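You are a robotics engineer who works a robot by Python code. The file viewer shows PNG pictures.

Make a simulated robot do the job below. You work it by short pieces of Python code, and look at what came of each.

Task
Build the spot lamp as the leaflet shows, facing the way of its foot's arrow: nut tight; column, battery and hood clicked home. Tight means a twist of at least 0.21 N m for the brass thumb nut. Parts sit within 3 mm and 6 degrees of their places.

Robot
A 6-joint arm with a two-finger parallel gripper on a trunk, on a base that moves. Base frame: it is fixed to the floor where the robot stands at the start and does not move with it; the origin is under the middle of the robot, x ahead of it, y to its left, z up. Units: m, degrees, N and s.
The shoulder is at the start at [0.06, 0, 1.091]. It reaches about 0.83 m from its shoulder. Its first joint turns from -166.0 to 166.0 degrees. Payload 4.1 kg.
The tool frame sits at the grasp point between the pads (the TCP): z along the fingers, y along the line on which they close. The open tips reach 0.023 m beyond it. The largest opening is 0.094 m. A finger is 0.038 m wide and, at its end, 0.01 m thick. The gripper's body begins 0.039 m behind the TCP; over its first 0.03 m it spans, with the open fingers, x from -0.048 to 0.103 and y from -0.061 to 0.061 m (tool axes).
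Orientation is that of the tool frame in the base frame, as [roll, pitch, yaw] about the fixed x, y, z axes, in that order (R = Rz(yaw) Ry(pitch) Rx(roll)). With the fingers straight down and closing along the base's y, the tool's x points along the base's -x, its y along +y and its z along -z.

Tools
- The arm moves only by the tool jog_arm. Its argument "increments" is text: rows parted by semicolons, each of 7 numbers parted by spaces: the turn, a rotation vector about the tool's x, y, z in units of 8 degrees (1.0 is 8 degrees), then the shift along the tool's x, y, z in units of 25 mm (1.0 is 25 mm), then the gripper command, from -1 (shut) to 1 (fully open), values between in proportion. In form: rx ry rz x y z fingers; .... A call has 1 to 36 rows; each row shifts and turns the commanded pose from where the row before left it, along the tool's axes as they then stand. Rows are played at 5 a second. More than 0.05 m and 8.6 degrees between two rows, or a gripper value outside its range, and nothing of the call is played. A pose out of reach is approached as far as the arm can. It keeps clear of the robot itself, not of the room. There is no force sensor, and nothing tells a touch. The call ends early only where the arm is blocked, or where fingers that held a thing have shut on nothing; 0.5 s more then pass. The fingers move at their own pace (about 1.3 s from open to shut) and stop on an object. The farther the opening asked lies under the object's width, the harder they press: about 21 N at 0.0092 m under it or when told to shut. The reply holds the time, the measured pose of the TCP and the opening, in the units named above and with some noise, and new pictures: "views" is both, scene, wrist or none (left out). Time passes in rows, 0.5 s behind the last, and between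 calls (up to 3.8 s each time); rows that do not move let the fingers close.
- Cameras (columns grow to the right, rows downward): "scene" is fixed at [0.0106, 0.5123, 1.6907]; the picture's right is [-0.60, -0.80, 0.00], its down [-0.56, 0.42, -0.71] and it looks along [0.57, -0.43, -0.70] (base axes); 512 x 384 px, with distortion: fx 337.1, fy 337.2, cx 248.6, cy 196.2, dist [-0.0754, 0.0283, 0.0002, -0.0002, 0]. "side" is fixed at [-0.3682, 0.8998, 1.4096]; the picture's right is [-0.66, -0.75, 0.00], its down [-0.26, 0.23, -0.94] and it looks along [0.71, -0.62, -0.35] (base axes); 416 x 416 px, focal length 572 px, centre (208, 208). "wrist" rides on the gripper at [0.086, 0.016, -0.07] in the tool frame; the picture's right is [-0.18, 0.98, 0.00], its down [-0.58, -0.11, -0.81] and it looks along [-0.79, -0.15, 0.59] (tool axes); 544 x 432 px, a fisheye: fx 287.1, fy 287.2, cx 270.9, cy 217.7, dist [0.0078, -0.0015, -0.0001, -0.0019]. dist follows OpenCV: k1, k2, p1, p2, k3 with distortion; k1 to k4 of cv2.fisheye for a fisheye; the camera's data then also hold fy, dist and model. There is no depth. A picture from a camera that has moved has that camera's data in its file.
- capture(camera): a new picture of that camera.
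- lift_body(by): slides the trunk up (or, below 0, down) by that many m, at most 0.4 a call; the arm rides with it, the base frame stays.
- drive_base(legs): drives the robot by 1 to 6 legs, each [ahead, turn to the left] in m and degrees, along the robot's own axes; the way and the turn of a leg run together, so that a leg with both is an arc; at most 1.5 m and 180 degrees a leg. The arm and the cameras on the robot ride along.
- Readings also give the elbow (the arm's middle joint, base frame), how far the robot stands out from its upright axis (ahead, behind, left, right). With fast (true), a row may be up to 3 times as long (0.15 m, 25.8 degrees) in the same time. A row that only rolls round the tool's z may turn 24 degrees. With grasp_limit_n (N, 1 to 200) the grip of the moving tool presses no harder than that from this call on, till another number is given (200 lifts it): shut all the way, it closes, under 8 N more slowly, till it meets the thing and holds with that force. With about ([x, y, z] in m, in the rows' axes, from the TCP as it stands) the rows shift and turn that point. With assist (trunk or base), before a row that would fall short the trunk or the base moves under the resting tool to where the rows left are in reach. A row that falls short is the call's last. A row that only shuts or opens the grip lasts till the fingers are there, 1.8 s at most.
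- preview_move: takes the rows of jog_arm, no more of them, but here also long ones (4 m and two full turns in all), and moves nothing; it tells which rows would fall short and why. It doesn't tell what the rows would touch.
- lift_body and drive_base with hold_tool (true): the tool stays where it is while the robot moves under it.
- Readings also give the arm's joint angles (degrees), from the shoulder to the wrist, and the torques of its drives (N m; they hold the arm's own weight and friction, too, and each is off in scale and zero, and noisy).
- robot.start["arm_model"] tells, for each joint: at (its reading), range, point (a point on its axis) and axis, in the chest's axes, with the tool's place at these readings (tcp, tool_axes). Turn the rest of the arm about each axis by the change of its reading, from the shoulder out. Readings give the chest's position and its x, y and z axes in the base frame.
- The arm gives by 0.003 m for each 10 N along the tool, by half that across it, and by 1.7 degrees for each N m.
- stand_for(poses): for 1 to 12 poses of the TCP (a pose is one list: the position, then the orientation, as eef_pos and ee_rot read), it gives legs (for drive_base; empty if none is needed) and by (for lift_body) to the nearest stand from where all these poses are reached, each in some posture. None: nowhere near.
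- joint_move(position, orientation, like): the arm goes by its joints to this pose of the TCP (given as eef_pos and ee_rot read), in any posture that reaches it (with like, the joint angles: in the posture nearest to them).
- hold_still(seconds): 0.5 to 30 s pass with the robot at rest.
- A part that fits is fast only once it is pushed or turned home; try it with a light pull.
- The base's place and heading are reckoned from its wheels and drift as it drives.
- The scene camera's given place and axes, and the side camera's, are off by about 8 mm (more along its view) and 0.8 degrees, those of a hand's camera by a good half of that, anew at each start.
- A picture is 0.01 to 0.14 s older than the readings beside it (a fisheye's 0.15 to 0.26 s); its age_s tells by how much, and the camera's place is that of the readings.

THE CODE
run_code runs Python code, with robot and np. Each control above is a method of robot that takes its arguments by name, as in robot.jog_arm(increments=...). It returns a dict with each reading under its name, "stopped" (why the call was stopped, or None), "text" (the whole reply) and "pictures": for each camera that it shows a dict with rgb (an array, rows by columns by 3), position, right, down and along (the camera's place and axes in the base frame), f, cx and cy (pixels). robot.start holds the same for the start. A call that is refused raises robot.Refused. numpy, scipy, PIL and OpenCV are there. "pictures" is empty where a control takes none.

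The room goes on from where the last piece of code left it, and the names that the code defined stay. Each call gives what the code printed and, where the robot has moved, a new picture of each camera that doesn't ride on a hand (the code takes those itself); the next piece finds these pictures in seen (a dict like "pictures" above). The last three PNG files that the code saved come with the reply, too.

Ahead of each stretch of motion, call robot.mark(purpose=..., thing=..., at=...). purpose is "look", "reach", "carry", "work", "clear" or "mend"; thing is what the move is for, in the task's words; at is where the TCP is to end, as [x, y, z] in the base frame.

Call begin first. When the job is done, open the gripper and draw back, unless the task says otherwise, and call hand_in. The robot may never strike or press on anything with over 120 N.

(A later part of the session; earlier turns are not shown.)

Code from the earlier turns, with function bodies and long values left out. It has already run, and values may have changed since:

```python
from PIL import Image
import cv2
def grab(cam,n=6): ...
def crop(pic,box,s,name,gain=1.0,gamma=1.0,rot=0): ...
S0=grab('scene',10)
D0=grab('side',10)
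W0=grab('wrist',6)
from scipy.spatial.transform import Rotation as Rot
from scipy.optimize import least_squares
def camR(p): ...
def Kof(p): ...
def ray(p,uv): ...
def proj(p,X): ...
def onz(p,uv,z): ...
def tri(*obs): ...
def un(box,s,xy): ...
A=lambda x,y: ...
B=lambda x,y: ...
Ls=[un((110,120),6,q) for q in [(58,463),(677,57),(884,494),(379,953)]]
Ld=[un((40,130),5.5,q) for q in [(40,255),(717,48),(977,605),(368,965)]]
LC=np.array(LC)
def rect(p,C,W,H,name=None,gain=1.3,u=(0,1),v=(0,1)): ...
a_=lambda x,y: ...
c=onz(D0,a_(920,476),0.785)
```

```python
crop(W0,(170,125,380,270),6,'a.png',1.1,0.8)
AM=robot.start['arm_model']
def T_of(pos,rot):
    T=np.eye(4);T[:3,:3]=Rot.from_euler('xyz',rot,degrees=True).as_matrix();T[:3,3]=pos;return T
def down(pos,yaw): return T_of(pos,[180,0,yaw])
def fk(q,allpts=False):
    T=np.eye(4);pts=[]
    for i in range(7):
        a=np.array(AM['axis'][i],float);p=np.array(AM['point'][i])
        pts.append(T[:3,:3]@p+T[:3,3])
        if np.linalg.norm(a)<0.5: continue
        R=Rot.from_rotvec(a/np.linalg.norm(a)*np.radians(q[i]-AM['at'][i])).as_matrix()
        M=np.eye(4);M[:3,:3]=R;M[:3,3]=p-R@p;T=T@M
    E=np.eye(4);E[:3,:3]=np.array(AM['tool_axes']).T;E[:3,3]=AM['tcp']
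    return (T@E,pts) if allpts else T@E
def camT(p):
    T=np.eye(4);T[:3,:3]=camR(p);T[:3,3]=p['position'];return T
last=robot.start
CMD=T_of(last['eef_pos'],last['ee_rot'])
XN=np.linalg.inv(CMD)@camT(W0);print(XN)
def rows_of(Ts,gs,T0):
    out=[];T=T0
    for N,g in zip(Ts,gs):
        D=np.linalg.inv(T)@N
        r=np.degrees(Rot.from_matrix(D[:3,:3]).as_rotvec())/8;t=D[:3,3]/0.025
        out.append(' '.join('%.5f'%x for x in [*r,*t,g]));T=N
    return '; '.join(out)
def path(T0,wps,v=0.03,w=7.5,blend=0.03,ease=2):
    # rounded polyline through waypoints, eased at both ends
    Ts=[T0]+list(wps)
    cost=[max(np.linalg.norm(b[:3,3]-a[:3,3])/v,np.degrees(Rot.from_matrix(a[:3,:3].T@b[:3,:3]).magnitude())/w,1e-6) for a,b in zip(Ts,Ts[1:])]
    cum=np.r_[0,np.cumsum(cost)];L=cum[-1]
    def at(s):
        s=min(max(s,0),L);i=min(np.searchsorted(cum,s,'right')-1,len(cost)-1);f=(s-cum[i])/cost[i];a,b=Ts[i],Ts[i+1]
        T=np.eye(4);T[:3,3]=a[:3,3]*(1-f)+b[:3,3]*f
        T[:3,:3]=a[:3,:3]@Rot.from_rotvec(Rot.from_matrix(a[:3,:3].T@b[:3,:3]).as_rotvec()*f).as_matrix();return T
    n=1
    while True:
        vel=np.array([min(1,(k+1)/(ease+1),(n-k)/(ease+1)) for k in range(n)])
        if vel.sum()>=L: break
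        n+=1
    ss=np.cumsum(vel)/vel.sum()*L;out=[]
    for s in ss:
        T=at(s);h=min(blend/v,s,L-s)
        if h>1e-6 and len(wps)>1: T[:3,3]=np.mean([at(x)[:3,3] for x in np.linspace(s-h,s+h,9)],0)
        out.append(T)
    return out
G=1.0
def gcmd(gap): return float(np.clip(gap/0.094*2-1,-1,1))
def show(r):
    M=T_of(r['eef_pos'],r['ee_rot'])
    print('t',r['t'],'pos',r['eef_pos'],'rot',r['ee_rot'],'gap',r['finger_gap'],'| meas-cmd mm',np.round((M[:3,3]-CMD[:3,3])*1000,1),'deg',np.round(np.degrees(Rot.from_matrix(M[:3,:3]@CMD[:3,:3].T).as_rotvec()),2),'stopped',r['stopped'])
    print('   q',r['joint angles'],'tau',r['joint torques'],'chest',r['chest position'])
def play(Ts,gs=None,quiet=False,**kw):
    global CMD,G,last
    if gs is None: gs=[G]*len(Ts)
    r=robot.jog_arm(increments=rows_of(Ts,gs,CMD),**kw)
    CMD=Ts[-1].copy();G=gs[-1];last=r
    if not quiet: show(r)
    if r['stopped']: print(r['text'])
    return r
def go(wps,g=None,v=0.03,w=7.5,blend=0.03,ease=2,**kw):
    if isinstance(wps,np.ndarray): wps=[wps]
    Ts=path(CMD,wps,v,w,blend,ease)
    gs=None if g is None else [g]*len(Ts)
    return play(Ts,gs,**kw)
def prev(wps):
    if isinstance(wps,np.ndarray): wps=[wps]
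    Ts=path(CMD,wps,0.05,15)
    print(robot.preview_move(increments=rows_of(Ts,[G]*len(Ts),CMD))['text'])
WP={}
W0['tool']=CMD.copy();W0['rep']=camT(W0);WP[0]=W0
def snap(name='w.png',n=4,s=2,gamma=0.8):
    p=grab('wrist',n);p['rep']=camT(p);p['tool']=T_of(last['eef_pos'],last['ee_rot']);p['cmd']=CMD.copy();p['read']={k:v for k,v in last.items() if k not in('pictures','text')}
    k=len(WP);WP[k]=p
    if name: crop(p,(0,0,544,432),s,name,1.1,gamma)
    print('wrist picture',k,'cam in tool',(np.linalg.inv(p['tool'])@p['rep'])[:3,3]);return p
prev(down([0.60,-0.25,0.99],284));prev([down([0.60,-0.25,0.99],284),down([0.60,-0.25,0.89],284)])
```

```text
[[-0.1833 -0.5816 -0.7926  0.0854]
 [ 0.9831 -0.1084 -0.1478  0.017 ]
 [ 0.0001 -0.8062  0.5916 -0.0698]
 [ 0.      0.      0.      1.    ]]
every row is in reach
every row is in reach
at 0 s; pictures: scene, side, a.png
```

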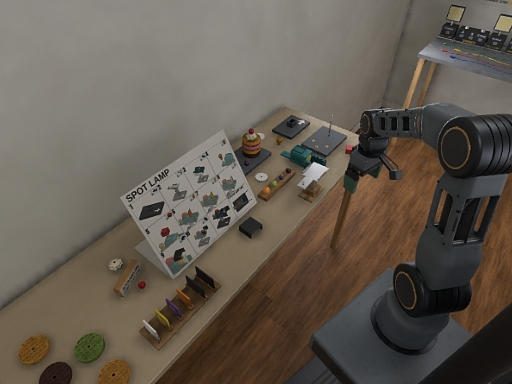

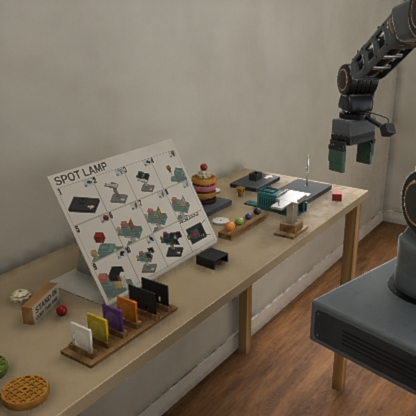

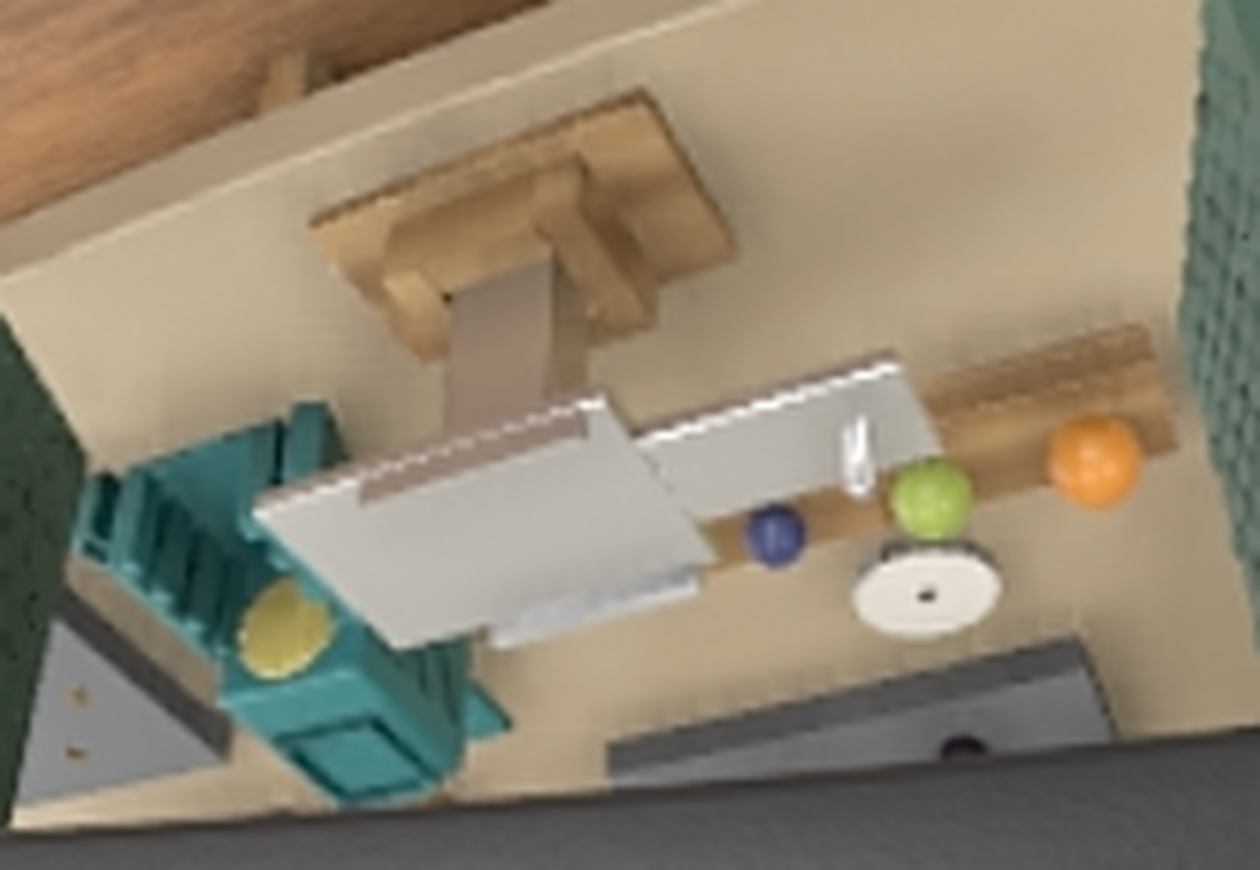

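```python
C_=lambda x,y:un((170,125),6,(x,y))
obs0={'orange':(A(293,722),B(349,568),C_(1094,461)),'green':(A(351,668),B(415,532),C_(931,499)),'blue':(A(410,617),B(478,499),C_(776,535)),'disc':(A(251,612),B(285,526),C_(927,594)),
'standnear':(A(653,812),B(790,648),C_(641,97)),'standR':(A(753,702),B(896,566),C_(312,228)),'standfar':(A(546,759),B(658,620),C_(738,257)),'studb':(A(587,677),B(692,423),C_(853,425)),
'plateFR':(A(793,547),B(917,340),C_(255,513)),'cherry':(A(171,249),B(167,153),None),'socket':(A(492,166),B(531,193),None),'cherry2':(a_(355,712),a_(153,776),None),
'hoodnb':(A(168,1106),B(240,868),un((0,0),2,(904,257))),'hoodL':(A(73,1015),B(114,780),un((0,0),2,(911,324))),'rackR':(a_(553,712),a_(444,770),None),'rackL':(a_(396,872),a_(229,917),None),'nut':(A(394,310),B(424,296),None),'batt':(A(955,375),B(1098,330),None),'tailhole':(A(444,429),B(492,403),None)}
def pert(p,d):
    q=dict(p);R=camR(p)@Rot.from_rotvec(d[3:]).as_matrix();q['position']=p['position']+camR(p)@d[:3];q['right'],q['down'],q['along']=R.T;return q
names=list(obs0);X0=np.array([tri((S0,obs0[n][0]),(D0,obs0[n][1]))[0] for n in names])
def res(x):
    cs=[pert(c,x[6*i:6*i+6]) for i,c in enumerate((S0,D0,W0))];X=x[18:].reshape(-1,3);r=[]
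    for i,c in enumerate(cs):
        pr=proj(c,X)
        for j,n in enumerate(names):
            if obs0[n][i] is not None: r+=list((pr[j]-obs0[n][i])/0.3)
        k=1 if i<2 else 0.55
        r+=list(x[6*i:6*i+3]/(np.array([.005,.005,.008])*k))+list(x[6*i+3:6*i+6]/(np.radians(.5)*k))
    return np.array(r)
s=least_squares(res,np.r_[np.zeros(18),X0.ravel()],x_scale=0.01)
print(s.cost,s.x[:18].reshape(3,6))
for n,X in zip(names,s.x[18:].reshape(-1,3)): print(n,X)
S0c,D0c,W0c=[pert(c,s.x[6*i:6*i+6]) for i,c in enumerate((S0,D0,W0))]
zz=s.x[18:].reshape(-1,3)[7,2]
for q in [(255,513),(603,403),(718,558),(395,650),(897,366),(640,443)]: print(onz(W0c,C_(*q),zz))
```

```text
26.709477053105108 [[ 0.0026 -0.0032 -0.0065 -0.0052  0.0041  0.0064]
 [-0.004  -0.0014  0.0048  0.0019 -0.0012  0.0082]
 [ 0.0001 -0.0017  0.0002 -0.0021  0.0014 -0.0092]]
orange [ 0.6945 -0.0977  0.825 ]
green [ 0.7079 -0.1462  0.8228]
blue [ 0.72   -0.1942  0.8213]
disc [ 0.7866 -0.1477  0.8029]
standnear [ 0.5639 -0.2103  0.7991]
standR [ 0.5893 -0.3037  0.801 ]
standfar [ 0.6202 -0.1935  0.8006]
studb [ 0.5811 -0.1676  0.8979]
plateFR [ 0.5865 -0.3047  0.8993]
cherry [ 0.9237 -0.2028  0.9247]
socket [ 0.9814 -0.491   0.8357]
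cherry2 [0.6213 0.4484 0.8066]
hoodnb [0.5676 0.0731 0.7968]
hoodL [0.621  0.0855 0.8178]
rackR [0.4804 0.2546 0.798 ]
rackL [0.4219 0.4955 0.7976]
nut [ 0.9159 -0.3542  0.8272]
batt [ 0.6926 -0.5725  0.8159]
tailhole [ 0.8457 -0.3301  0.798 ]
[ 0.5886 -0.3056  0.8979]
[ 0.565  -0.2194  0.8979]
[ 0.624  -0.2025  0.8979]
[ 0.6499 -0.2891  0.8979]
[ 0.5635 -0.1572  0.8979]
[ 0.5793 -0.2138  0.8979]
at 0 s; pictures: none, as the robot has not moved
```

```python
robot.mark(purpose='reach',thing='column',at=[0.607,-0.254,0.90])
go(down([0.525,-0.229,1.02],243));snap('a.png')
go(down([0.607,-0.254,0.965],286));snap('b.png');
```

```text
t 2.6 pos [0.5249, -0.2277, 1.021] rot [179.7, -0.1, -116.7] gap 0.0939 | meas-cmd mm [-0.1  1.3  1. ] deg [0.05 0.31 0.3 ] stopped None
   q [26.1, 34.3, 0.0, 84.5, -0.1, 61.4, -89.3] tau [-0.04, -16.77, -0.34, -4.7, 0.04, -0.04, 0.0] chest [0.0006, -0.0002, 1.0908]
wrist picture 1 cam in tool [ 0.0859  0.0134 -0.069 ]
t 4.6 pos [0.6066, -0.2518, 0.9638] rot [-179.8, 0.0, -73.9] gap 0.0939 | meas-cmd mm [-0.4  2.2 -1.2] deg [ 0.06 -0.19  0.1 ] stopped None
   q [24.9, 55.3, 0.0, 57.6, 0.1, 67.0, -131.0] tau [-0.08, -19.92, -0.28, -4.86, 0.12, -0.09, 0.12] chest [0.0005, -0.0001, 1.0908]
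wrist picture 2 cam in tool [ 0.0881  0.0157 -0.0701]
at 5 s; pictures: scene, side, a.png, b.png
```

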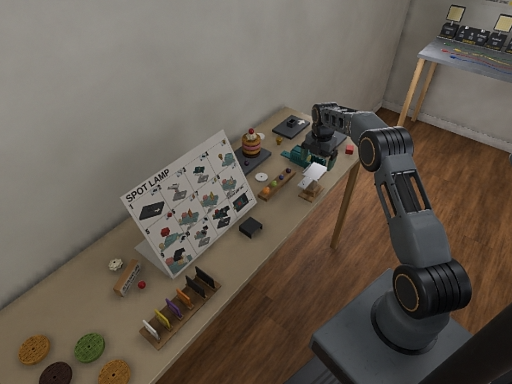

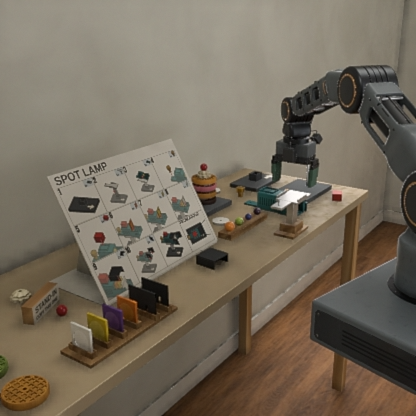

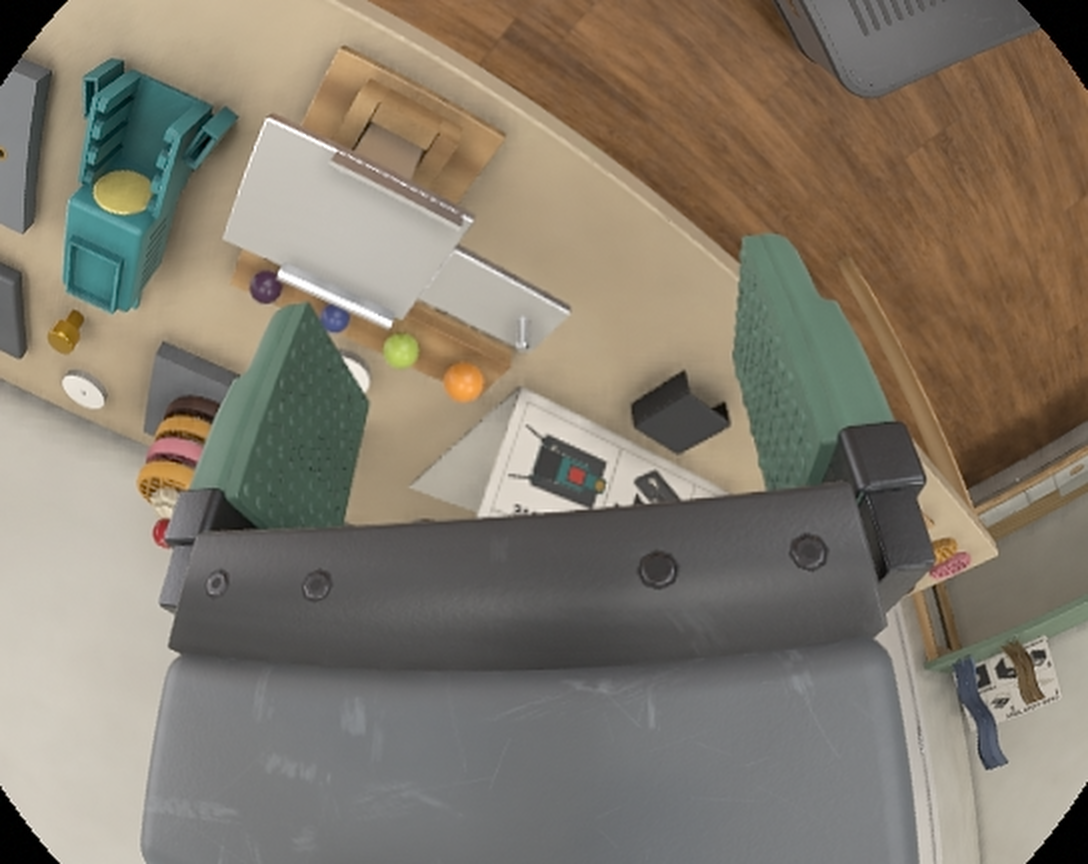

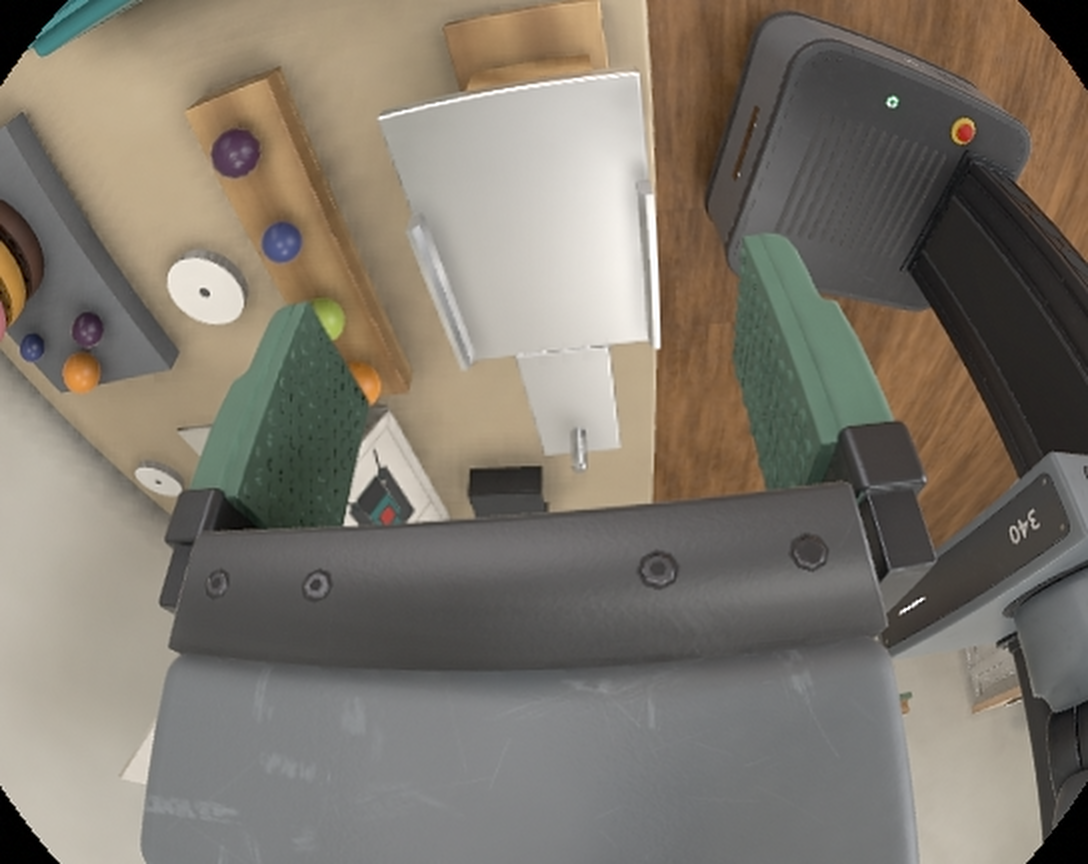

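```python
for k,p in WP.items():
    c=p.get('cmd',p['tool'])
    q=p['read']['joint angles'] if 'read' in p else robot.start['joint angles']
    F=fk(q);F[:3,3]+=[0.0005,-0.0001,1.0908]
    for n,T in (('cmd',c),('fk',F),('meas',p['tool'])):
        X=np.linalg.inv(T)@p['rep'];print(k,n,X[:3,3]*1000,np.degrees(Rot.from_matrix(X[:3,:3]@XN[:3,:3].T).as_rotvec()))
for i in range(3):
    r=robot.capture(camera='wrist');p=r['pictures']['wrist'];print(p['position'],p['along'],p['age_s'])
print(r['text'])
def grid(pic,box,s,name,gain=1.1,gamma=0.8,pts=None,lines=None,step=10):
    a=np.clip(np.asarray(pic['rgb'],float)*gain/255,0,1)**gamma*255
    x0,y0,x1,y1=box
    a=np.ascontiguousarray(np.clip(cv2.resize(a[y0:y1,x0:x1].astype(np.float32),None,fx=s,fy=s,interpolation=cv2.INTER_CUBIC),0,255).astype(np.uint8))
    f=lambda uv:tuple(int(round(v*16)) for v in ((np.array(uv)-[x0,y0]+0.5)*s-0.5))
    if pts is not None:
        for q in np.atleast_2d(pts): cv2.circle(a,f(q),40,(255,0,0),1,cv2.LINE_AA,4)
    if lines is not None:
        for L in lines:
            for u,v in zip(L,L[1:]): cv2.line(a,f(u),f(v),(255,0,255),1,cv2.LINE_AA,4)
    Image.fromarray(a).save(name)
grid(WP[1],(100,10,300,215),6,'a.png')
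grid(WP[2],(80,0,340,245),5,'b.png')
grid(WP[1],(15,20,135,185),8,'c.png',1.4)
```

```text
0 cmd [ 85.4  17.  -69.8] [0. 0. 0.]
0 fk [ 85.6826  16.2423 -69.9289] [ 0.     -0.      0.0057]
0 meas [ 85.4  17.  -69.8] [0. 0. 0.]
1 cmd [ 84.7607  13.2653 -70.2   ] [-0.2089 -0.0307 -0.2726]
1 fk [ 85.7804  13.869  -69.2308] [-0.0099 -0.1212 -0.0191]
1 meas [ 85.9272  13.3968 -68.9809] [ 0.0911 -0.1313  0.0269]
2 cmd [ 85.9317  15.5899 -68.8   ] [ 0.1529 -0.0634 -0.0513]
2 fk [ 86.7481  15.364  -69.7714] [ 0.0171 -0.0594  0.0155]
2 meas [ 88.129   15.7212 -70.0553] [-0.047  -0.0632  0.0488]
[ 0.6157 -0.3409  1.0338] [-0.0758  0.8036 -0.5904] 0.171
[ 0.6157 -0.3409  1.0338] [-0.0758  0.8036 -0.5904] 0.171
[ 0.6157 -0.3409  1.0338] [-0.0758  0.8036 -0.5904] 0.171
taken
at 5 s; pictures: a.png, b.png, c.png
```

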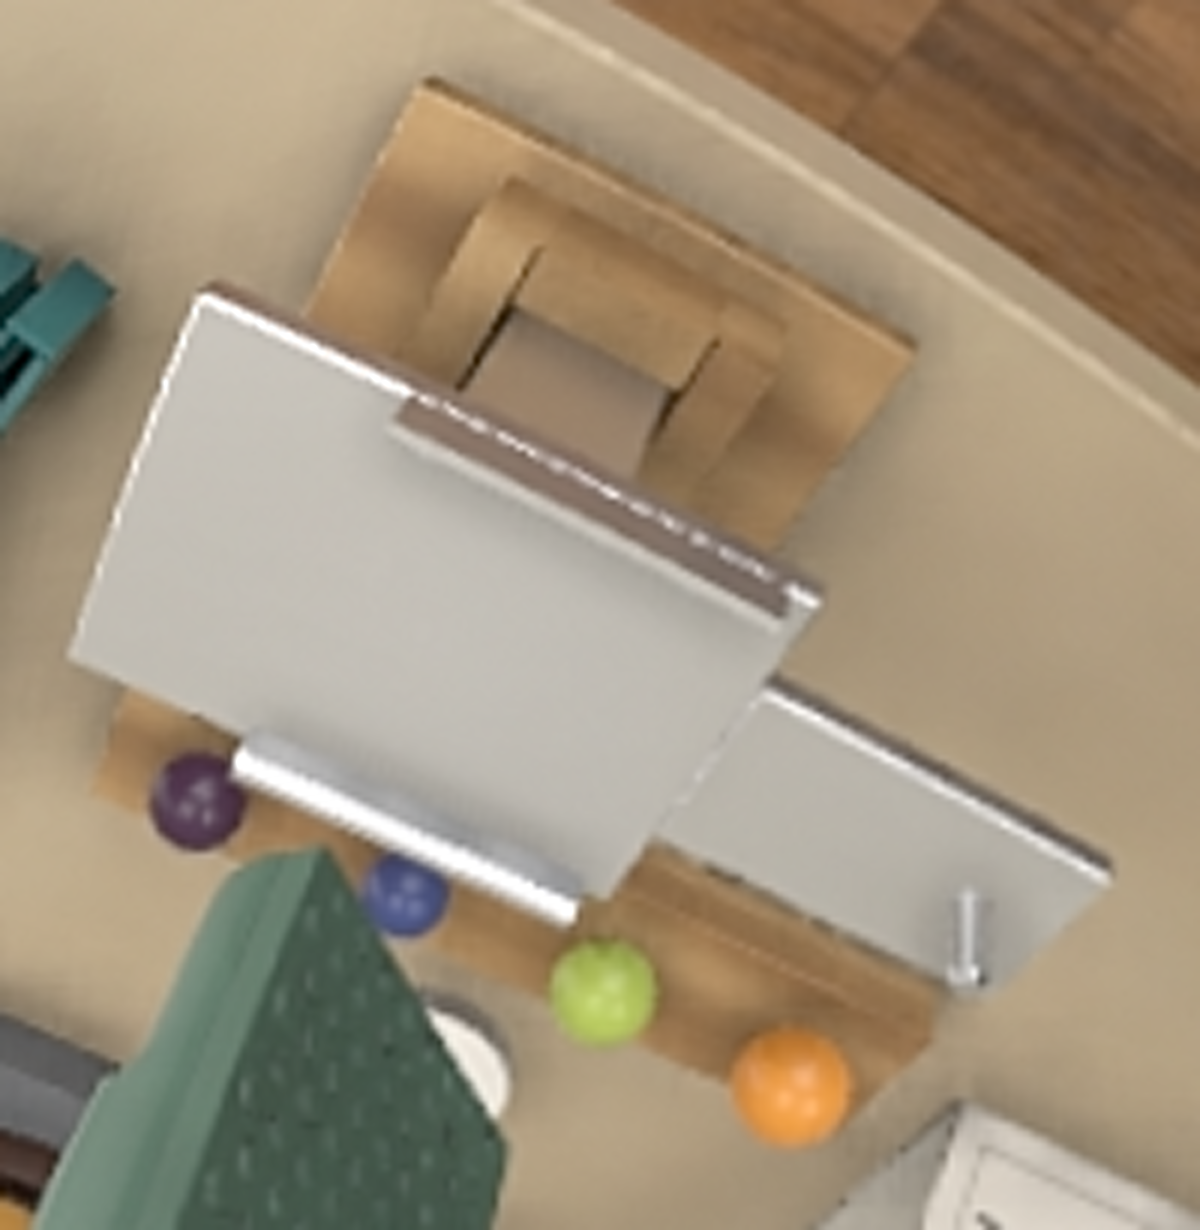

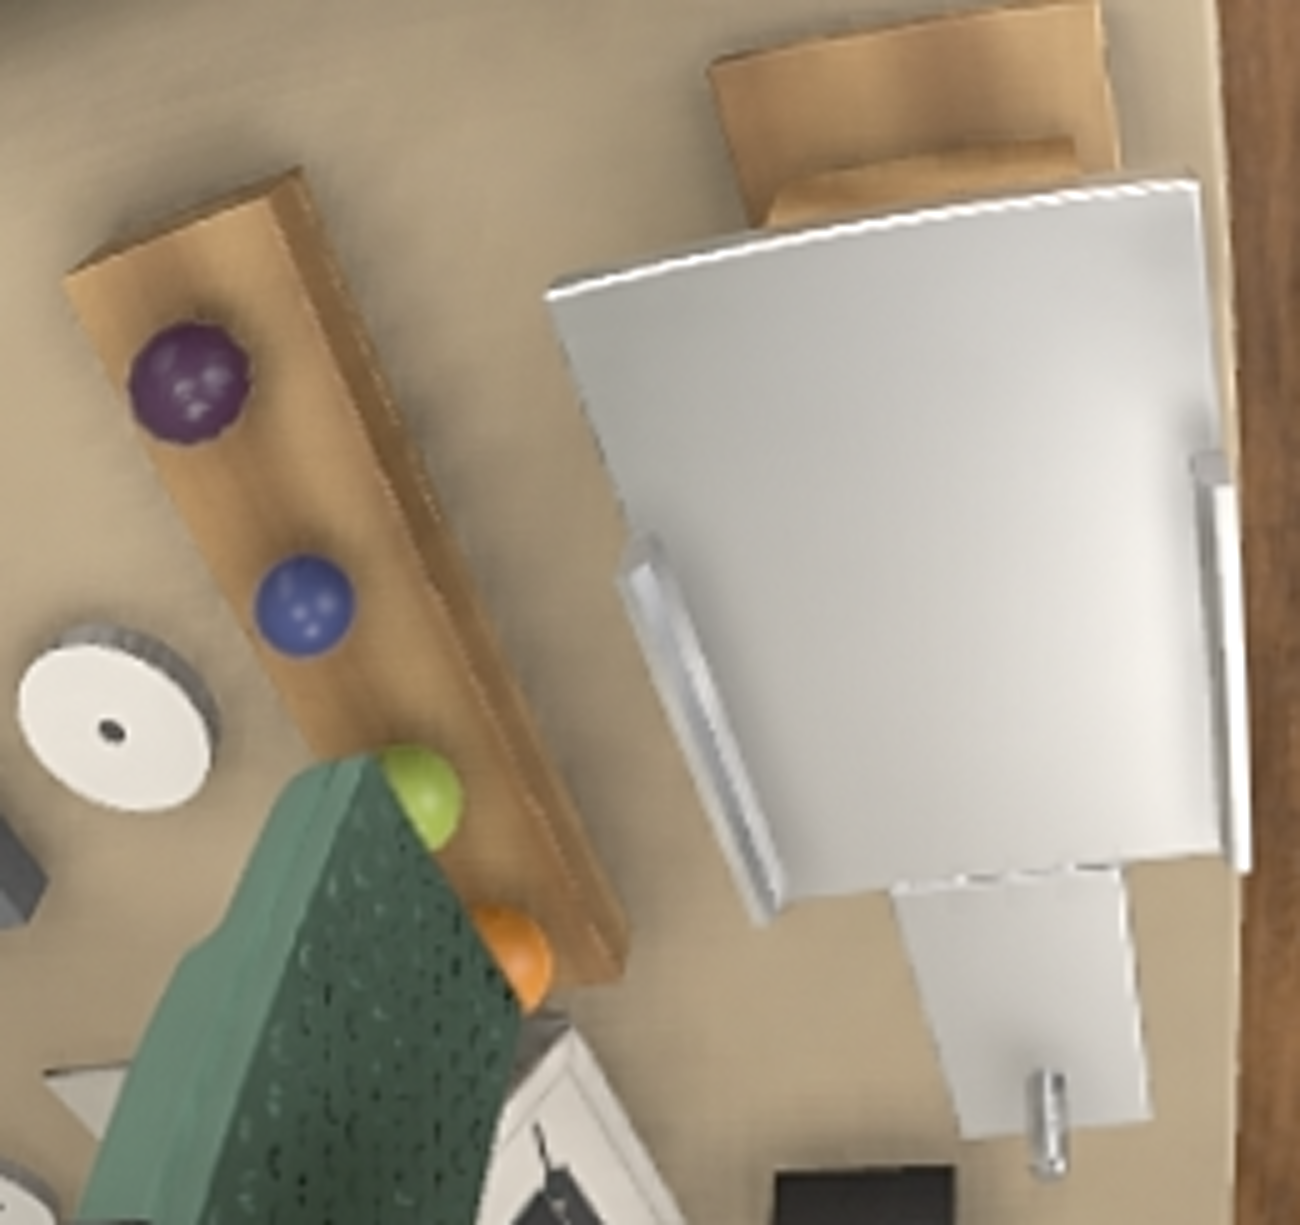

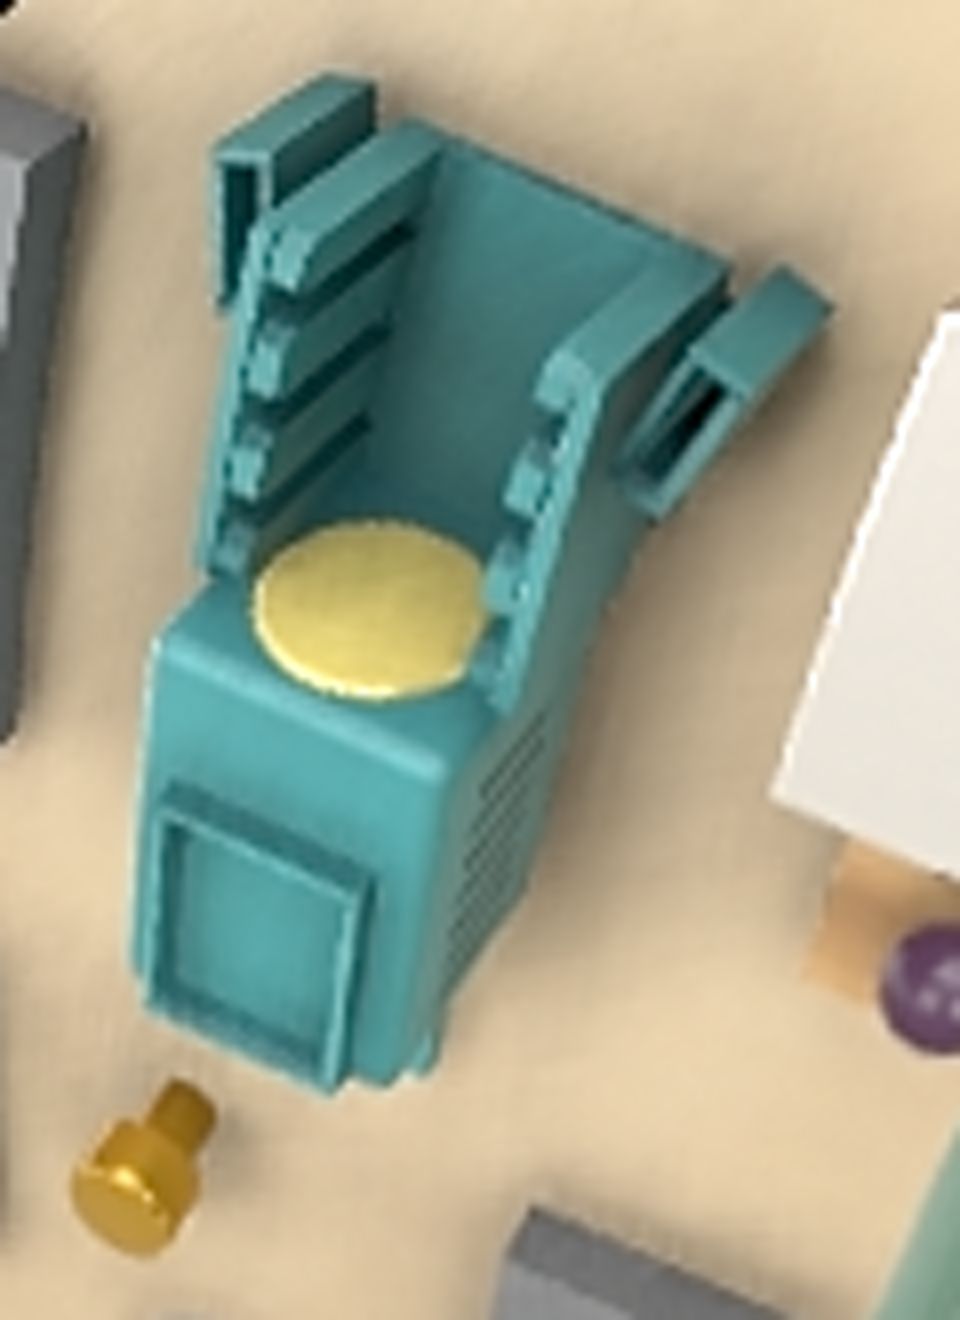

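```python
grid(WP[0],(85,140,200,275),9,'a.png',1.5)
grid(WP[1],(350,105,465,255),8,'b.png',1.3)
grid(WP[1],(190,170,380,265),6,'c.png',1.2)
```

```text
at 5 s; pictures: a.png, b.png, c.png
```

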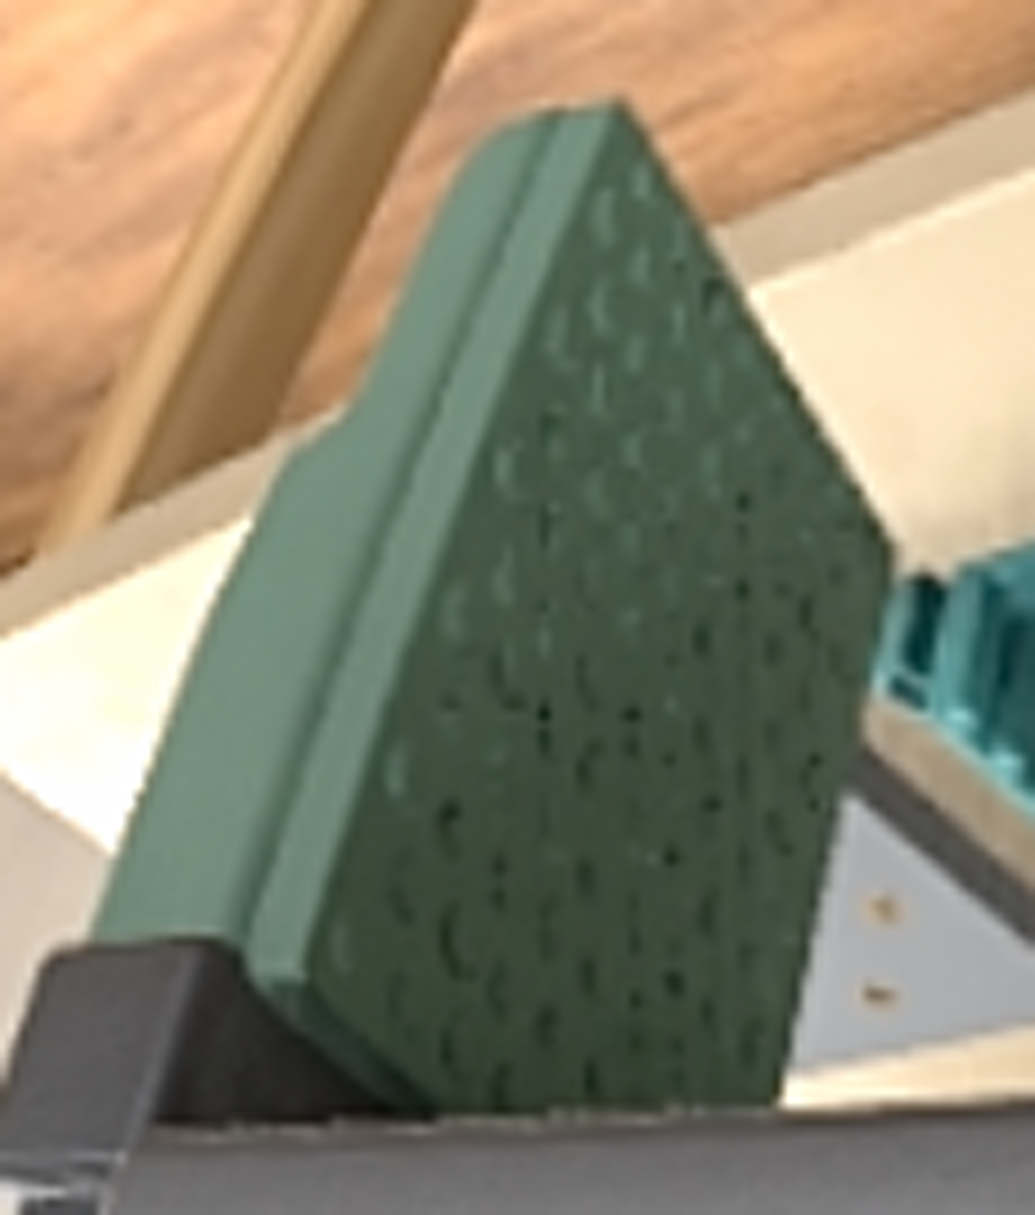

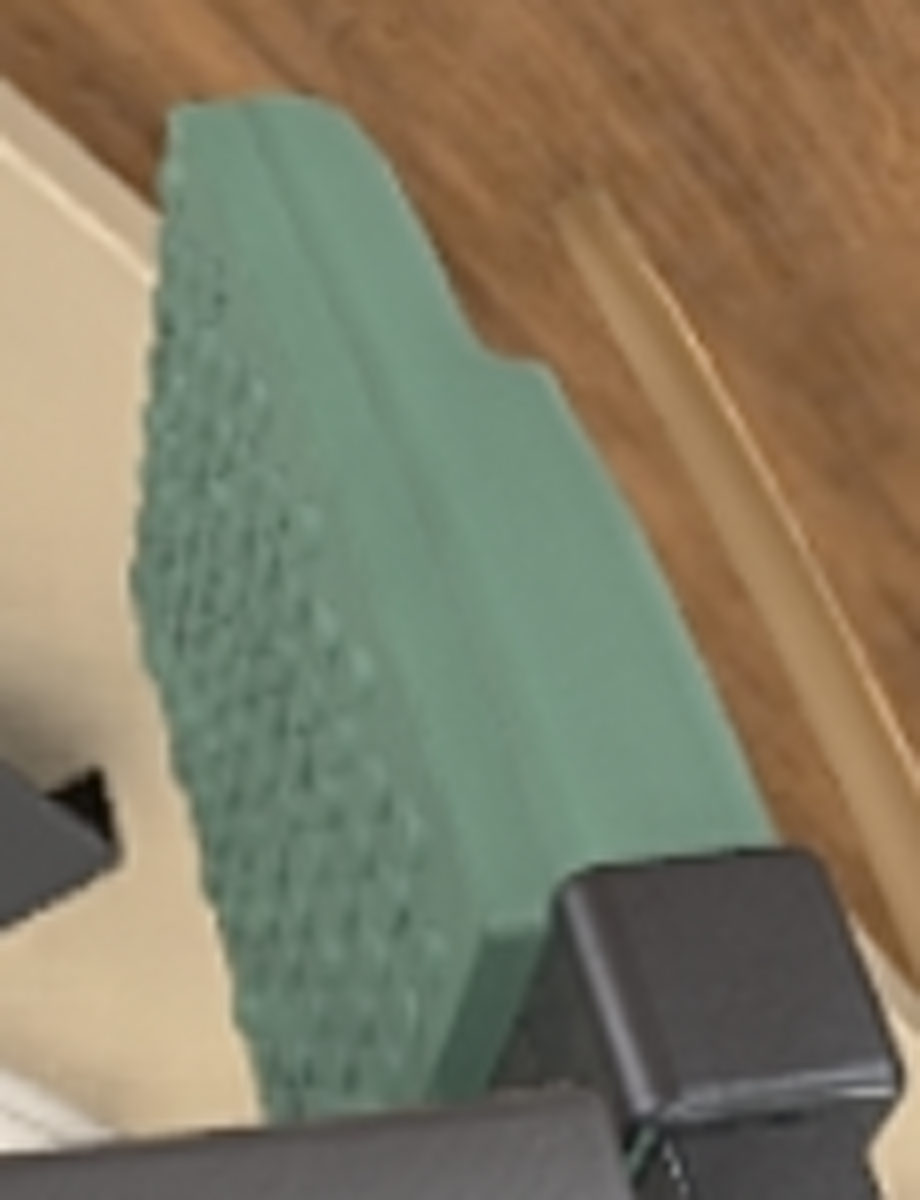

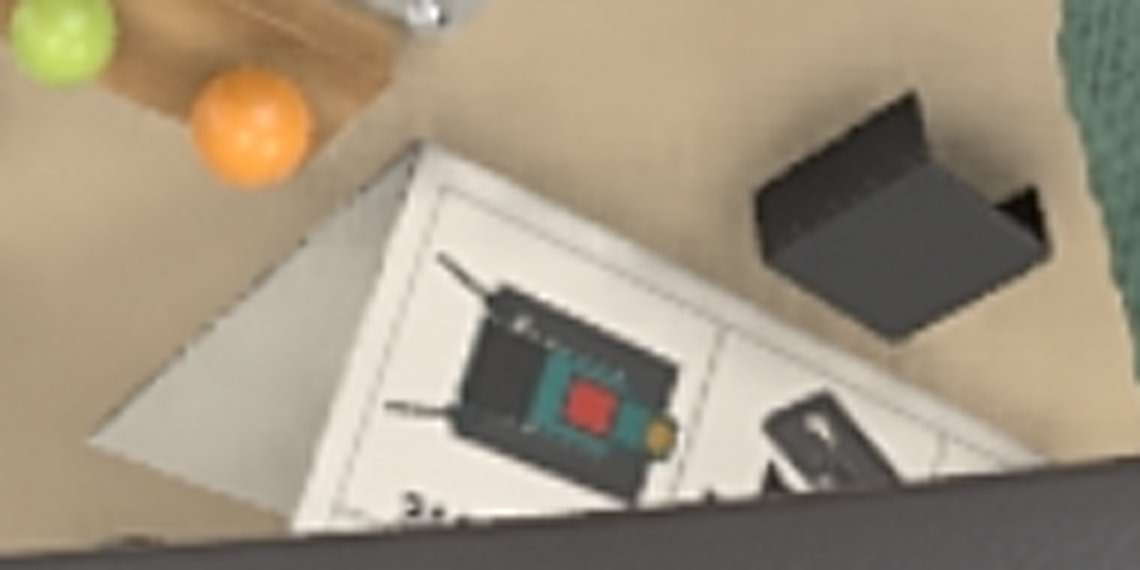

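```python
XN[:3,3]=[0.086,0.0157,-0.0697]
def dT(d):
    T=np.eye(4);T[:3,:3]=Rot.from_rotvec(d[3:6]).as_matrix();T[:3,3]=d[:3];return T
def avgT(Ts,w):
    T=np.eye(4);w=np.array(w,float)/sum(w);T[:3,3]=sum(t[:3,3]*a for t,a in zip(Ts,w));T[:3,:3]=Rot.from_matrix([t[:3,:3] for t in Ts]).mean(w).as_matrix();return T
def fkw(rd):
    Cw=np.eye(4);M=np.array(rd['chest axes'],float).T;u,s_,vt=np.linalg.svd(M);Cw[:3,:3]=u@vt;Cw[:3,3]=rd['chest position'];return Cw@fk(rd['joint angles'])
W0['read']={k:v for k,v in robot.start.items() if k not in('pictures','text')};W0['cmd']=W0['tool']
def fused(p): return avgT([fkw(p['read']),p['tool'],p['rep']@np.linalg.inv(XN)],[2,1,1])
def setcam(p,T):
    q=dict(p);q['position']=T[:3,3].copy();q['right'],q['down'],q['along']=T[:3,:3].T.copy();return q
P1=lambda x,y:un((100,10),6,(x,y));P2=lambda x,y:un((80,0),5,(x,y));P1c=lambda x,y:un((190,170),6,(x,y));F2=lambda x,y:un((0,0),2,(x,y))
OB={'purple':{1:P1(198,802),2:P2(190,383)},'blue':{0:C_(776,535),1:P1(405,894),2:P2(305,605)},'green':{0:C_(931,499),1:P1(604,991)},'orange':{0:C_(1094,461),1:P1(792,1087)},
'disc':{0:C_(927,594),2:P2(111,731)},'standR':{0:C_(312,228),1:P1(426,85),2:P2(1098,3)},'standN':{0:C_(641,97),1:P1(916,350)},
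'pFR':{0:C_(253,516),1:P1(199,298),2:P2(1198,186)},'pFL':{0:C_(395,650),1:P1(68,656),2:P2(545,298)},'pBR':{0:C_(605,403),1:P1(822,604)},'pBL':{0:C_(718,558),1:P1(606,901)},
'tR':{0:C_(899,367),1:P1(1113,880),2:P2(1152,1118)},'tR0':{0:C_(640,443),1:P1(764,693),2:P2(1121,866)},'tL0':{1:P1(657,834),2:P2(892,887)},
'studtop':{0:C_(859,490),1:P1(963,980),2:P2(1050,1168)},'railLf':{0:C_(494,645),1:P1(236,765),2:P2(632,572)},'railLb':{0:C_(696,589),1:P1(574,913),2:P2(765,918)},
'railRf':{0:C_(362,507),1:P1(391,432),2:P2(1218,485)},'railRb':{1:P1(781,626),2:P2(1240,871)},
'hoodnb':{0:F2(841,268),1:P1c(915,90)},'hoodL':{0:F2(911,324),1:P1c(896,344)},'leafcorner':{1:P1c(87,441),2:P2(45,1073)}}
FL=lambda x,y:un((85,140),9,(x,y));FR=lambda x,y:un((350,105),8,(x,y))
FING=[(1,-1,0,0.0939,FL(622,97)),(-1,-1,0,0.0939,FL(896,548)),(1,1,0,0.0939,FR(172,104)),(-1,1,0,0.0939,FR(131,580)),(1,-1,1,0.0939,FL(303,981)),(1,1,1,0.0939,FR(483,931))]
def BA(OB,ks,fing=True,verbose=True):
    names=[n for n in OB if sum(k in ks for k in OB[n])>=2]
    T0={k:fused(WP[k]) for k in ks}
    X0=np.array([tri(*[(setcam(WP[k],T0[k]@XN),uv) for k,uv in OB[n].items() if k in ks])[0] for n in names])
    nk=len(ks)
    def res(x,det=False):
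        X=XN@dT(x[:6]);f=x[6:10];Pt=x[10+6*nk:].reshape(-1,3);r=[];dd={}
        for i,k in enumerate(ks):
            d=x[10+6*i:16+6*i];pr=proj(setcam(WP[k],T0[k]@dT(d)@X),Pt)
            for j,n in enumerate(names):
                if k in OB[n]: e=pr[j]-OB[n][k];r+=list(e/0.35);dd[n,k]=e
            r+=list(d[:3]/0.0005)+list(d[3:]/np.radians(0.07))
        r+=list(x[:3]/0.003)+list(x[3:6]/np.radians(0.35))+list(f/[0.001,0.0005,0.0007,0.01])
        if fing:
            c=setcam(W0,X)
            for j,(sx,sy,top,gap,uv) in enumerate(FING):
                e=proj(c,[sx*(0.019+f[0]),sy*(gap/2+f[1]),-0.023+f[3] if top else 0.023+f[2]])-uv;r+=list(e/0.35);dd['f',j]=e
        return dd if det else np.array(r)
    s=least_squares(res,np.r_[np.zeros(10+6*nk),X0.ravel()],x_scale=0.001,loss='soft_l1',f_scale=1.5)
    cov=np.linalg.inv(s.jac.T@s.jac);x=s.x
    if verbose:
        print('cost',s.cost,'n',len(s.fun)-len(x));print('handeye mm',x[:3]*1000,'deg',np.degrees(x[3:6]),'sd',np.sqrt(np.diag(cov))[:3]*1000,np.degrees(np.sqrt(np.diag(cov))[3:6]),'fing',x[6:10]*1000)
        for i,k in enumerate(ks): print(k,x[10+6*i:13+6*i]*1000,np.degrees(x[13+6*i:16+6*i]))
        print({a:np.round(e,1) for a,e in res(x,True).items() if np.abs(e).max()>0.6})
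    return XN@dT(x[:6]),{k:T0[k]@dT(x[10+6*i:16+6*i]) for i,k in enumerate(ks)},dict(zip(names,x[10+6*nk:].reshape(-1,3)))
BA(OB,[0,1,2],False)
XH,TT,PT=BA(OB,[0,1,2])
for n in PT: print(n,PT[n],(np.linalg.inv(TT[2])@np.r_[PT[n],1])[:3]*1000)
```

```text
cost 35.59089276298573 n 42
handeye mm [ 4.1127 -1.4216 -1.8256] deg [-0.2657 -0.1746 -0.3461] sd [1.4564 2.8021 2.418 ] [0.1329 0.2853 0.2296] fing [-0.  0. -0. -0.]
0 [-0.1387 -0.0326  0.18  ] [ 0.0446 -0.0082 -0.1041]
1 [ 0.1192  0.3474 -0.3349] [-0.0882 -0.0053  0.7228]
2 [ 0.0584 -0.1939  0.1348] [ 0.0478  0.0051 -0.0301]
{('pBR', 0): array([-0.5, -0.6]), ('railRb', 1): array([0.1, 0.7])}
cost 42.41433824986888 n 54
handeye mm [ 3.8461  1.265  -1.9084] deg [-0.217  -0.1203 -0.2375] sd [0.283  0.6466 1.2576] [0.1145 0.1217 0.0661] fing [-1.0745  0.3466  0.1377 -4.7138]
0 [-0.2331  0.148   0.2489] [ 0.0624  0.0152 -0.1725]
1 [ 0.2049  0.3788 -0.2707] [-0.0831 -0.0086  0.7271]
2 [ 0.166  -0.1292  0.0203] [ 0.0796 -0.0078 -0.0275]
{('railRb', 1): array([0.1, 0.7]), ('f', 1): array([-0. , -0.7]), ('f', 3): array([0.4, 0.9])}
purple [ 0.7314 -0.2398  0.827 ] [  21.7363 -122.7088  137.5149]
blue [ 0.7191 -0.1918  0.8262] [ -27.7152 -124.2446  138.3311]
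green [ 0.705  -0.1444  0.8294] [ -77.1926 -123.7926  135.1445]
orange [ 0.6934 -0.0959  0.8307] [-127.0334 -126.1014  133.8589]
disc [ 0.7854 -0.1458  0.8085] [ -53.5463 -200.5949  156.3309]
standR [ 0.5888 -0.3004  0.8071] [ 40.4824  31.1817 156.8181]
standN [ 0.5623 -0.2071  0.8059] [-56.5592  30.7841 158.0404]
pFR [ 0.5871 -0.3019  0.9049] [41.399  32.7952 58.9759]
pFL [ 0.6469 -0.2854  0.9043] [ 42.1244 -29.2415  59.8581]
pBR [ 0.5637 -0.2166  0.9027] [-47.0351  31.6295  61.2215]
pBL [ 0.6236 -0.1998  0.9032] [-46.5943 -30.6083  60.9582]
tR [ 0.5627 -0.1548  0.9028] [-106.7559   15.4724   61.2069]
tR0 [ 0.5786 -0.2115  0.9032] [-47.8522  15.868   60.8187]
tL0 [ 0.608  -0.2038  0.903 ] [-47.0434 -14.5083  61.145 ]
studtop [ 0.5816 -0.1654  0.9203] [-91.2804   0.2205  43.7426]
railLf [ 0.6381 -0.2572  0.9112] [ 12.5641 -28.6643  52.9807]
railLb [ 0.6239 -0.2048  0.9106] [-41.679  -29.5398  53.5904]
railRf [ 0.5805 -0.2733  0.9111] [12.0328 31.2072 52.7588]
railRb [ 0.5657 -0.2209  0.9113] [-42.4346  30.907   52.5707]
hoodnb [0.5763 0.018  0.8021] [-268.8798  -45.1382  162.2153]
hoodL [0.6201 0.0851 0.8255] [-321.2336 -105.9207  139.082 ]
leafcorner [0.8749 0.0062 0.799 ] [-174.7818 -328.674   166.4122]
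at 5 s; pictures: none, as the robot has not moved
```

```python
print([WP[k]['age_s'] for k in WP])
def laststep(a,b):
    Ts=path(a,[b]);D=np.linalg.inv(Ts[-1])@Ts[-2];return np.r_[D[:3,3],Rot.from_matrix(D[:3,:3]).as_rotvec()]
WP[1]['step']=laststep(WP[0]['cmd'],WP[1]['cmd']);WP[2]['step']=laststep(WP[1]['cmd'],WP[2]['cmd']);print(WP[1]['step'],WP[2]['step'])
_f=fused
def fused(p):
    T=avgT([fkw(p['read']),p['tool'],p['rep']@np.linalg.inv(XN)],[2,1,1])
    return T@dT(p['step']*p.get('lam',0)) if 'step' in p else T
import io,contextlib
for l1,l2 in [(0.3,0),(0.4,0.1),(0.45,0.15),(0.5,0.2),(0.4,0.05)]:
    WP[1]['lam']=l1;WP[2]['lam']=l2;print(l1,l2);BA(OB,[0,1,2])
```

```text
[0.175, 0.186, 0.171]
[ 0.001   0.0054 -0.0018  0.      0.      0.0407] [-0.0026  0.004  -0.0031 -0.     -0.      0.0417]
0.3 0
cost 27.296166404197436 n 54
handeye mm [ 3.7847  1.3324 -1.8778] deg [-0.1841 -0.0928 -0.2469] sd [0.2763 0.6449 1.2347] [0.1117 0.1183 0.0658] fing [-1.0803  0.3256  0.1308 -4.7271]
0 [0.0182 0.3168 0.3037] [ 0.0437  0.0259 -0.1465]
1 [ 0.0496 -0.2547 -0.1291] [-0.0416 -0.0023  0.1485]
2 [ 0.0838  0.2122 -0.1593] [ 0.0587 -0.0208 -0.0199]
{('railRb', 1): array([0.1, 0.6]), ('f', 1): array([-0. , -0.7]), ('f', 3): array([0.3, 0.9])}
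0.4 0.1
cost 24.734419046339177 n 54
handeye mm [ 3.75    1.3711 -1.6651] deg [-0.1511 -0.0779 -0.2527] sd [0.2724 0.6417 1.1758] [0.109  0.1166 0.0658] fing [-1.1199  0.2431  0.1245 -4.671 ]
0 [0.0322 0.3254 0.1923] [ 0.0354  0.0236 -0.0878]
1 [-0.0974 -0.3413 -0.1008] [-0.0366 -0.0023  0.1058]
2 [ 0.1552  0.3849 -0.0893] [ 0.0605 -0.0154 -0.0317]
{('railRb', 1): array([0.1, 0.7]), ('f', 1): array([-0.1, -0.7]), ('f', 3): array([0.3, 1. ])}
0.45 0.15
cost 23.936749708297473 n 54
handeye mm [ 3.7367  1.3933 -1.5368] deg [-0.1319 -0.0727 -0.255 ] sd [0.2713 0.6402 1.1524] [0.1081 0.1163 0.0658] fing [-1.1445  0.1943  0.1209 -4.637 ]
0 [0.0405 0.3154 0.1351] [ 0.031   0.0221 -0.0663]
1 [-0.178  -0.3759 -0.0812] [-0.0339 -0.0019  0.0866]
2 [ 0.1909  0.4777 -0.055 ] [ 0.0609 -0.0125 -0.0373]
{('railRb', 1): array([0.1, 0.7]), ('f', 1): array([-0.1, -0.7]), ('f', 3): array([0.3, 1. ])}
0.5 0.2
cost 23.489118144366856 n 54
handeye mm [ 3.7257  1.4178 -1.4016] deg [-0.1112 -0.0686 -0.257 ] sd [0.2707 0.639  1.1345] [0.1075 0.1163 0.0659] fing [-1.1708  0.1432  0.1172 -4.6016]
0 [0.0488 0.2985 0.0774] [ 0.0264  0.0204 -0.0479]
1 [-0.2637 -0.4042 -0.0588] [-0.031  -0.0012  0.0694]
2 [ 0.2252  0.5766 -0.0213] [ 0.0609 -0.0095 -0.0428]
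{('railRb', 1): array([0.1, 0.7]), ('f', 1): array([-0.1, -0.7]), ('f', 3): array([0.3, 1. ])}
0.4 0.05
cost 24.44069500321293 n 54
handeye mm [ 3.7439  1.3673 -1.7715] deg [-0.1601 -0.0745 -0.2509] sd [0.2727 0.6431 1.196 ] [0.1094 0.1166 0.0658] fing [-1.0996  0.2813  0.1273 -4.7036]
0 [0.0607 0.341  0.2551] [ 0.0336  0.0267 -0.096 ]
1 [-0.0833 -0.3852 -0.0885] [-0.0297  0.0001  0.0803]
2 [ 0.1409  0.3705 -0.1595] [ 0.0532 -0.0218 -0.016 ]
{('railRb', 1): array([0.1, 0.6]), ('f', 1): array([-0. , -0.7]), ('f', 3): array([0.3, 1. ])}
at 5 s; pictures: none, as the robot has not moved
```

```python
WP[1]['lam']=.45;WP[2]['lam']=.13
XH,TT,PT=BA(OB,[0,1,2],verbose=False)
def cam(k): return setcam(WP[k],(TT[k] if k in TT else fused(WP[k]))@XH)
def Tz(pos,yaw): return T_of(pos,[0,0,yaw])
def app(T,X): return np.array(X,float)@T[:3,:3].T+T[:3,3]
inv=np.linalg.inv
pc=np.mean([PT[n] for n in('pFR','pFL','pBR','pBL')],0);d=(PT['pFR']+PT['pFL'])/2-PT['studtop']
TC=Tz(pc,np.degrees(np.arctan2(d[1],d[0])));print(pc,np.degrees(np.arctan2(d[1],d[0])))
for n in PT: print(n,app(inv(TC),PT[n])*1000)
def onplane(p,uv,T,axis,val):
    Ti=inv(T);o=app(Ti,p['position']);d=Ti[:3,:3]@ray(p,uv);return o+d*(val-o[axis])/d[axis]
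for a,b in [((452,294),(512,311)),((553,257),(671,394))]:
    X,e=tri((cam(0),C_(*a)),(cam(1),P1(*b)));print('post',app(inv(TC),X)*1000,e)
def box(x0,x1,y0,y1,z0,z1):
    L=[]
    for z in(z0,z1): L+=[[(x0,y0,z),(x1,y0,z)],[(x1,y0,z),(x1,y1,z)],[(x1,y1,z),(x0,y1,z)],[(x0,y1,z),(x0,y0,z)]]
    for x in(x0,x1):
        for y in(y0,y1): L.append([(x,y,z0),(x,y,z1)])
    return L
def circ(cx,cy,z,r,n=24):
    P=[(cx+r*np.cos(a),cy+r*np.sin(a),z) for a in np.linspace(0,2*np.pi,n+1)];return [[a,b] for a,b in zip(P,P[1:])]
def wire(p,T,L): return [proj(p,app(T,np.linspace(a,b,6)/1000)) for a,b in L]
Lc=box(-45,45,-31.5,31.5,-6,0)+box(-18,10,-10,10,-98,-6)
grid(WP[0],(200,130,340,245),9,'a.png',lines=wire(cam(0),TC,Lc))
grid(WP[1],(100,10,300,215),5,'b.png',lines=wire(cam(1),TC,Lc))
```

```text
[ 0.604  -0.2507  0.9039] -74.7652956971155
purple [ 23.1576 124.3886 -76.7317]
blue [-26.5702 125.8316 -78.1147]
green [-76.0755 125.4085 -75.4088]
orange [-126.0147  127.0025  -73.9434]
disc [-53.5655 202.5116 -96.3362]
standR [ 43.3937 -29.1893 -96.9033]
standN [-53.6839 -30.0473 -97.5   ]
pFR [ 44.2604 -31.1362   0.9827]
pFL [44.3401 31.0737  0.2716]
pBR [-44.1881 -31.2427  -0.6438]
pBL [-44.4124  31.3052  -0.6105]
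tR [-104.0042  -15.4023   -0.9592]
tR0 [-45.1918 -15.1384  -0.6625]
tL0 [-44.7644  15.3206  -0.9762]
studtop [-88.7178  -0.0312  16.5376]
railLf [14.7466 30.126   7.2147]
railLb [-39.5214  30.3829   6.6633]
railRf [ 14.8293 -29.8704   7.2613]
railRb [-39.7507 -30.143    7.4007]
hoodnb [-266.9209   44.0986 -102.2275]
hoodL [-320.3885  104.7763  -79.3472]
leafcorner [-174.7302  327.3538 -104.3772]
post [ 10.1181  -9.0132 -75.5234] [array([-0.1, -0.1]), array([-0. ,  0.2])]
post [-19.8798 -10.137  -74.2878] [array([0.1, 0.1]), array([ 0. , -0.1])]
at 5 s; pictures: a.png, b.png
```

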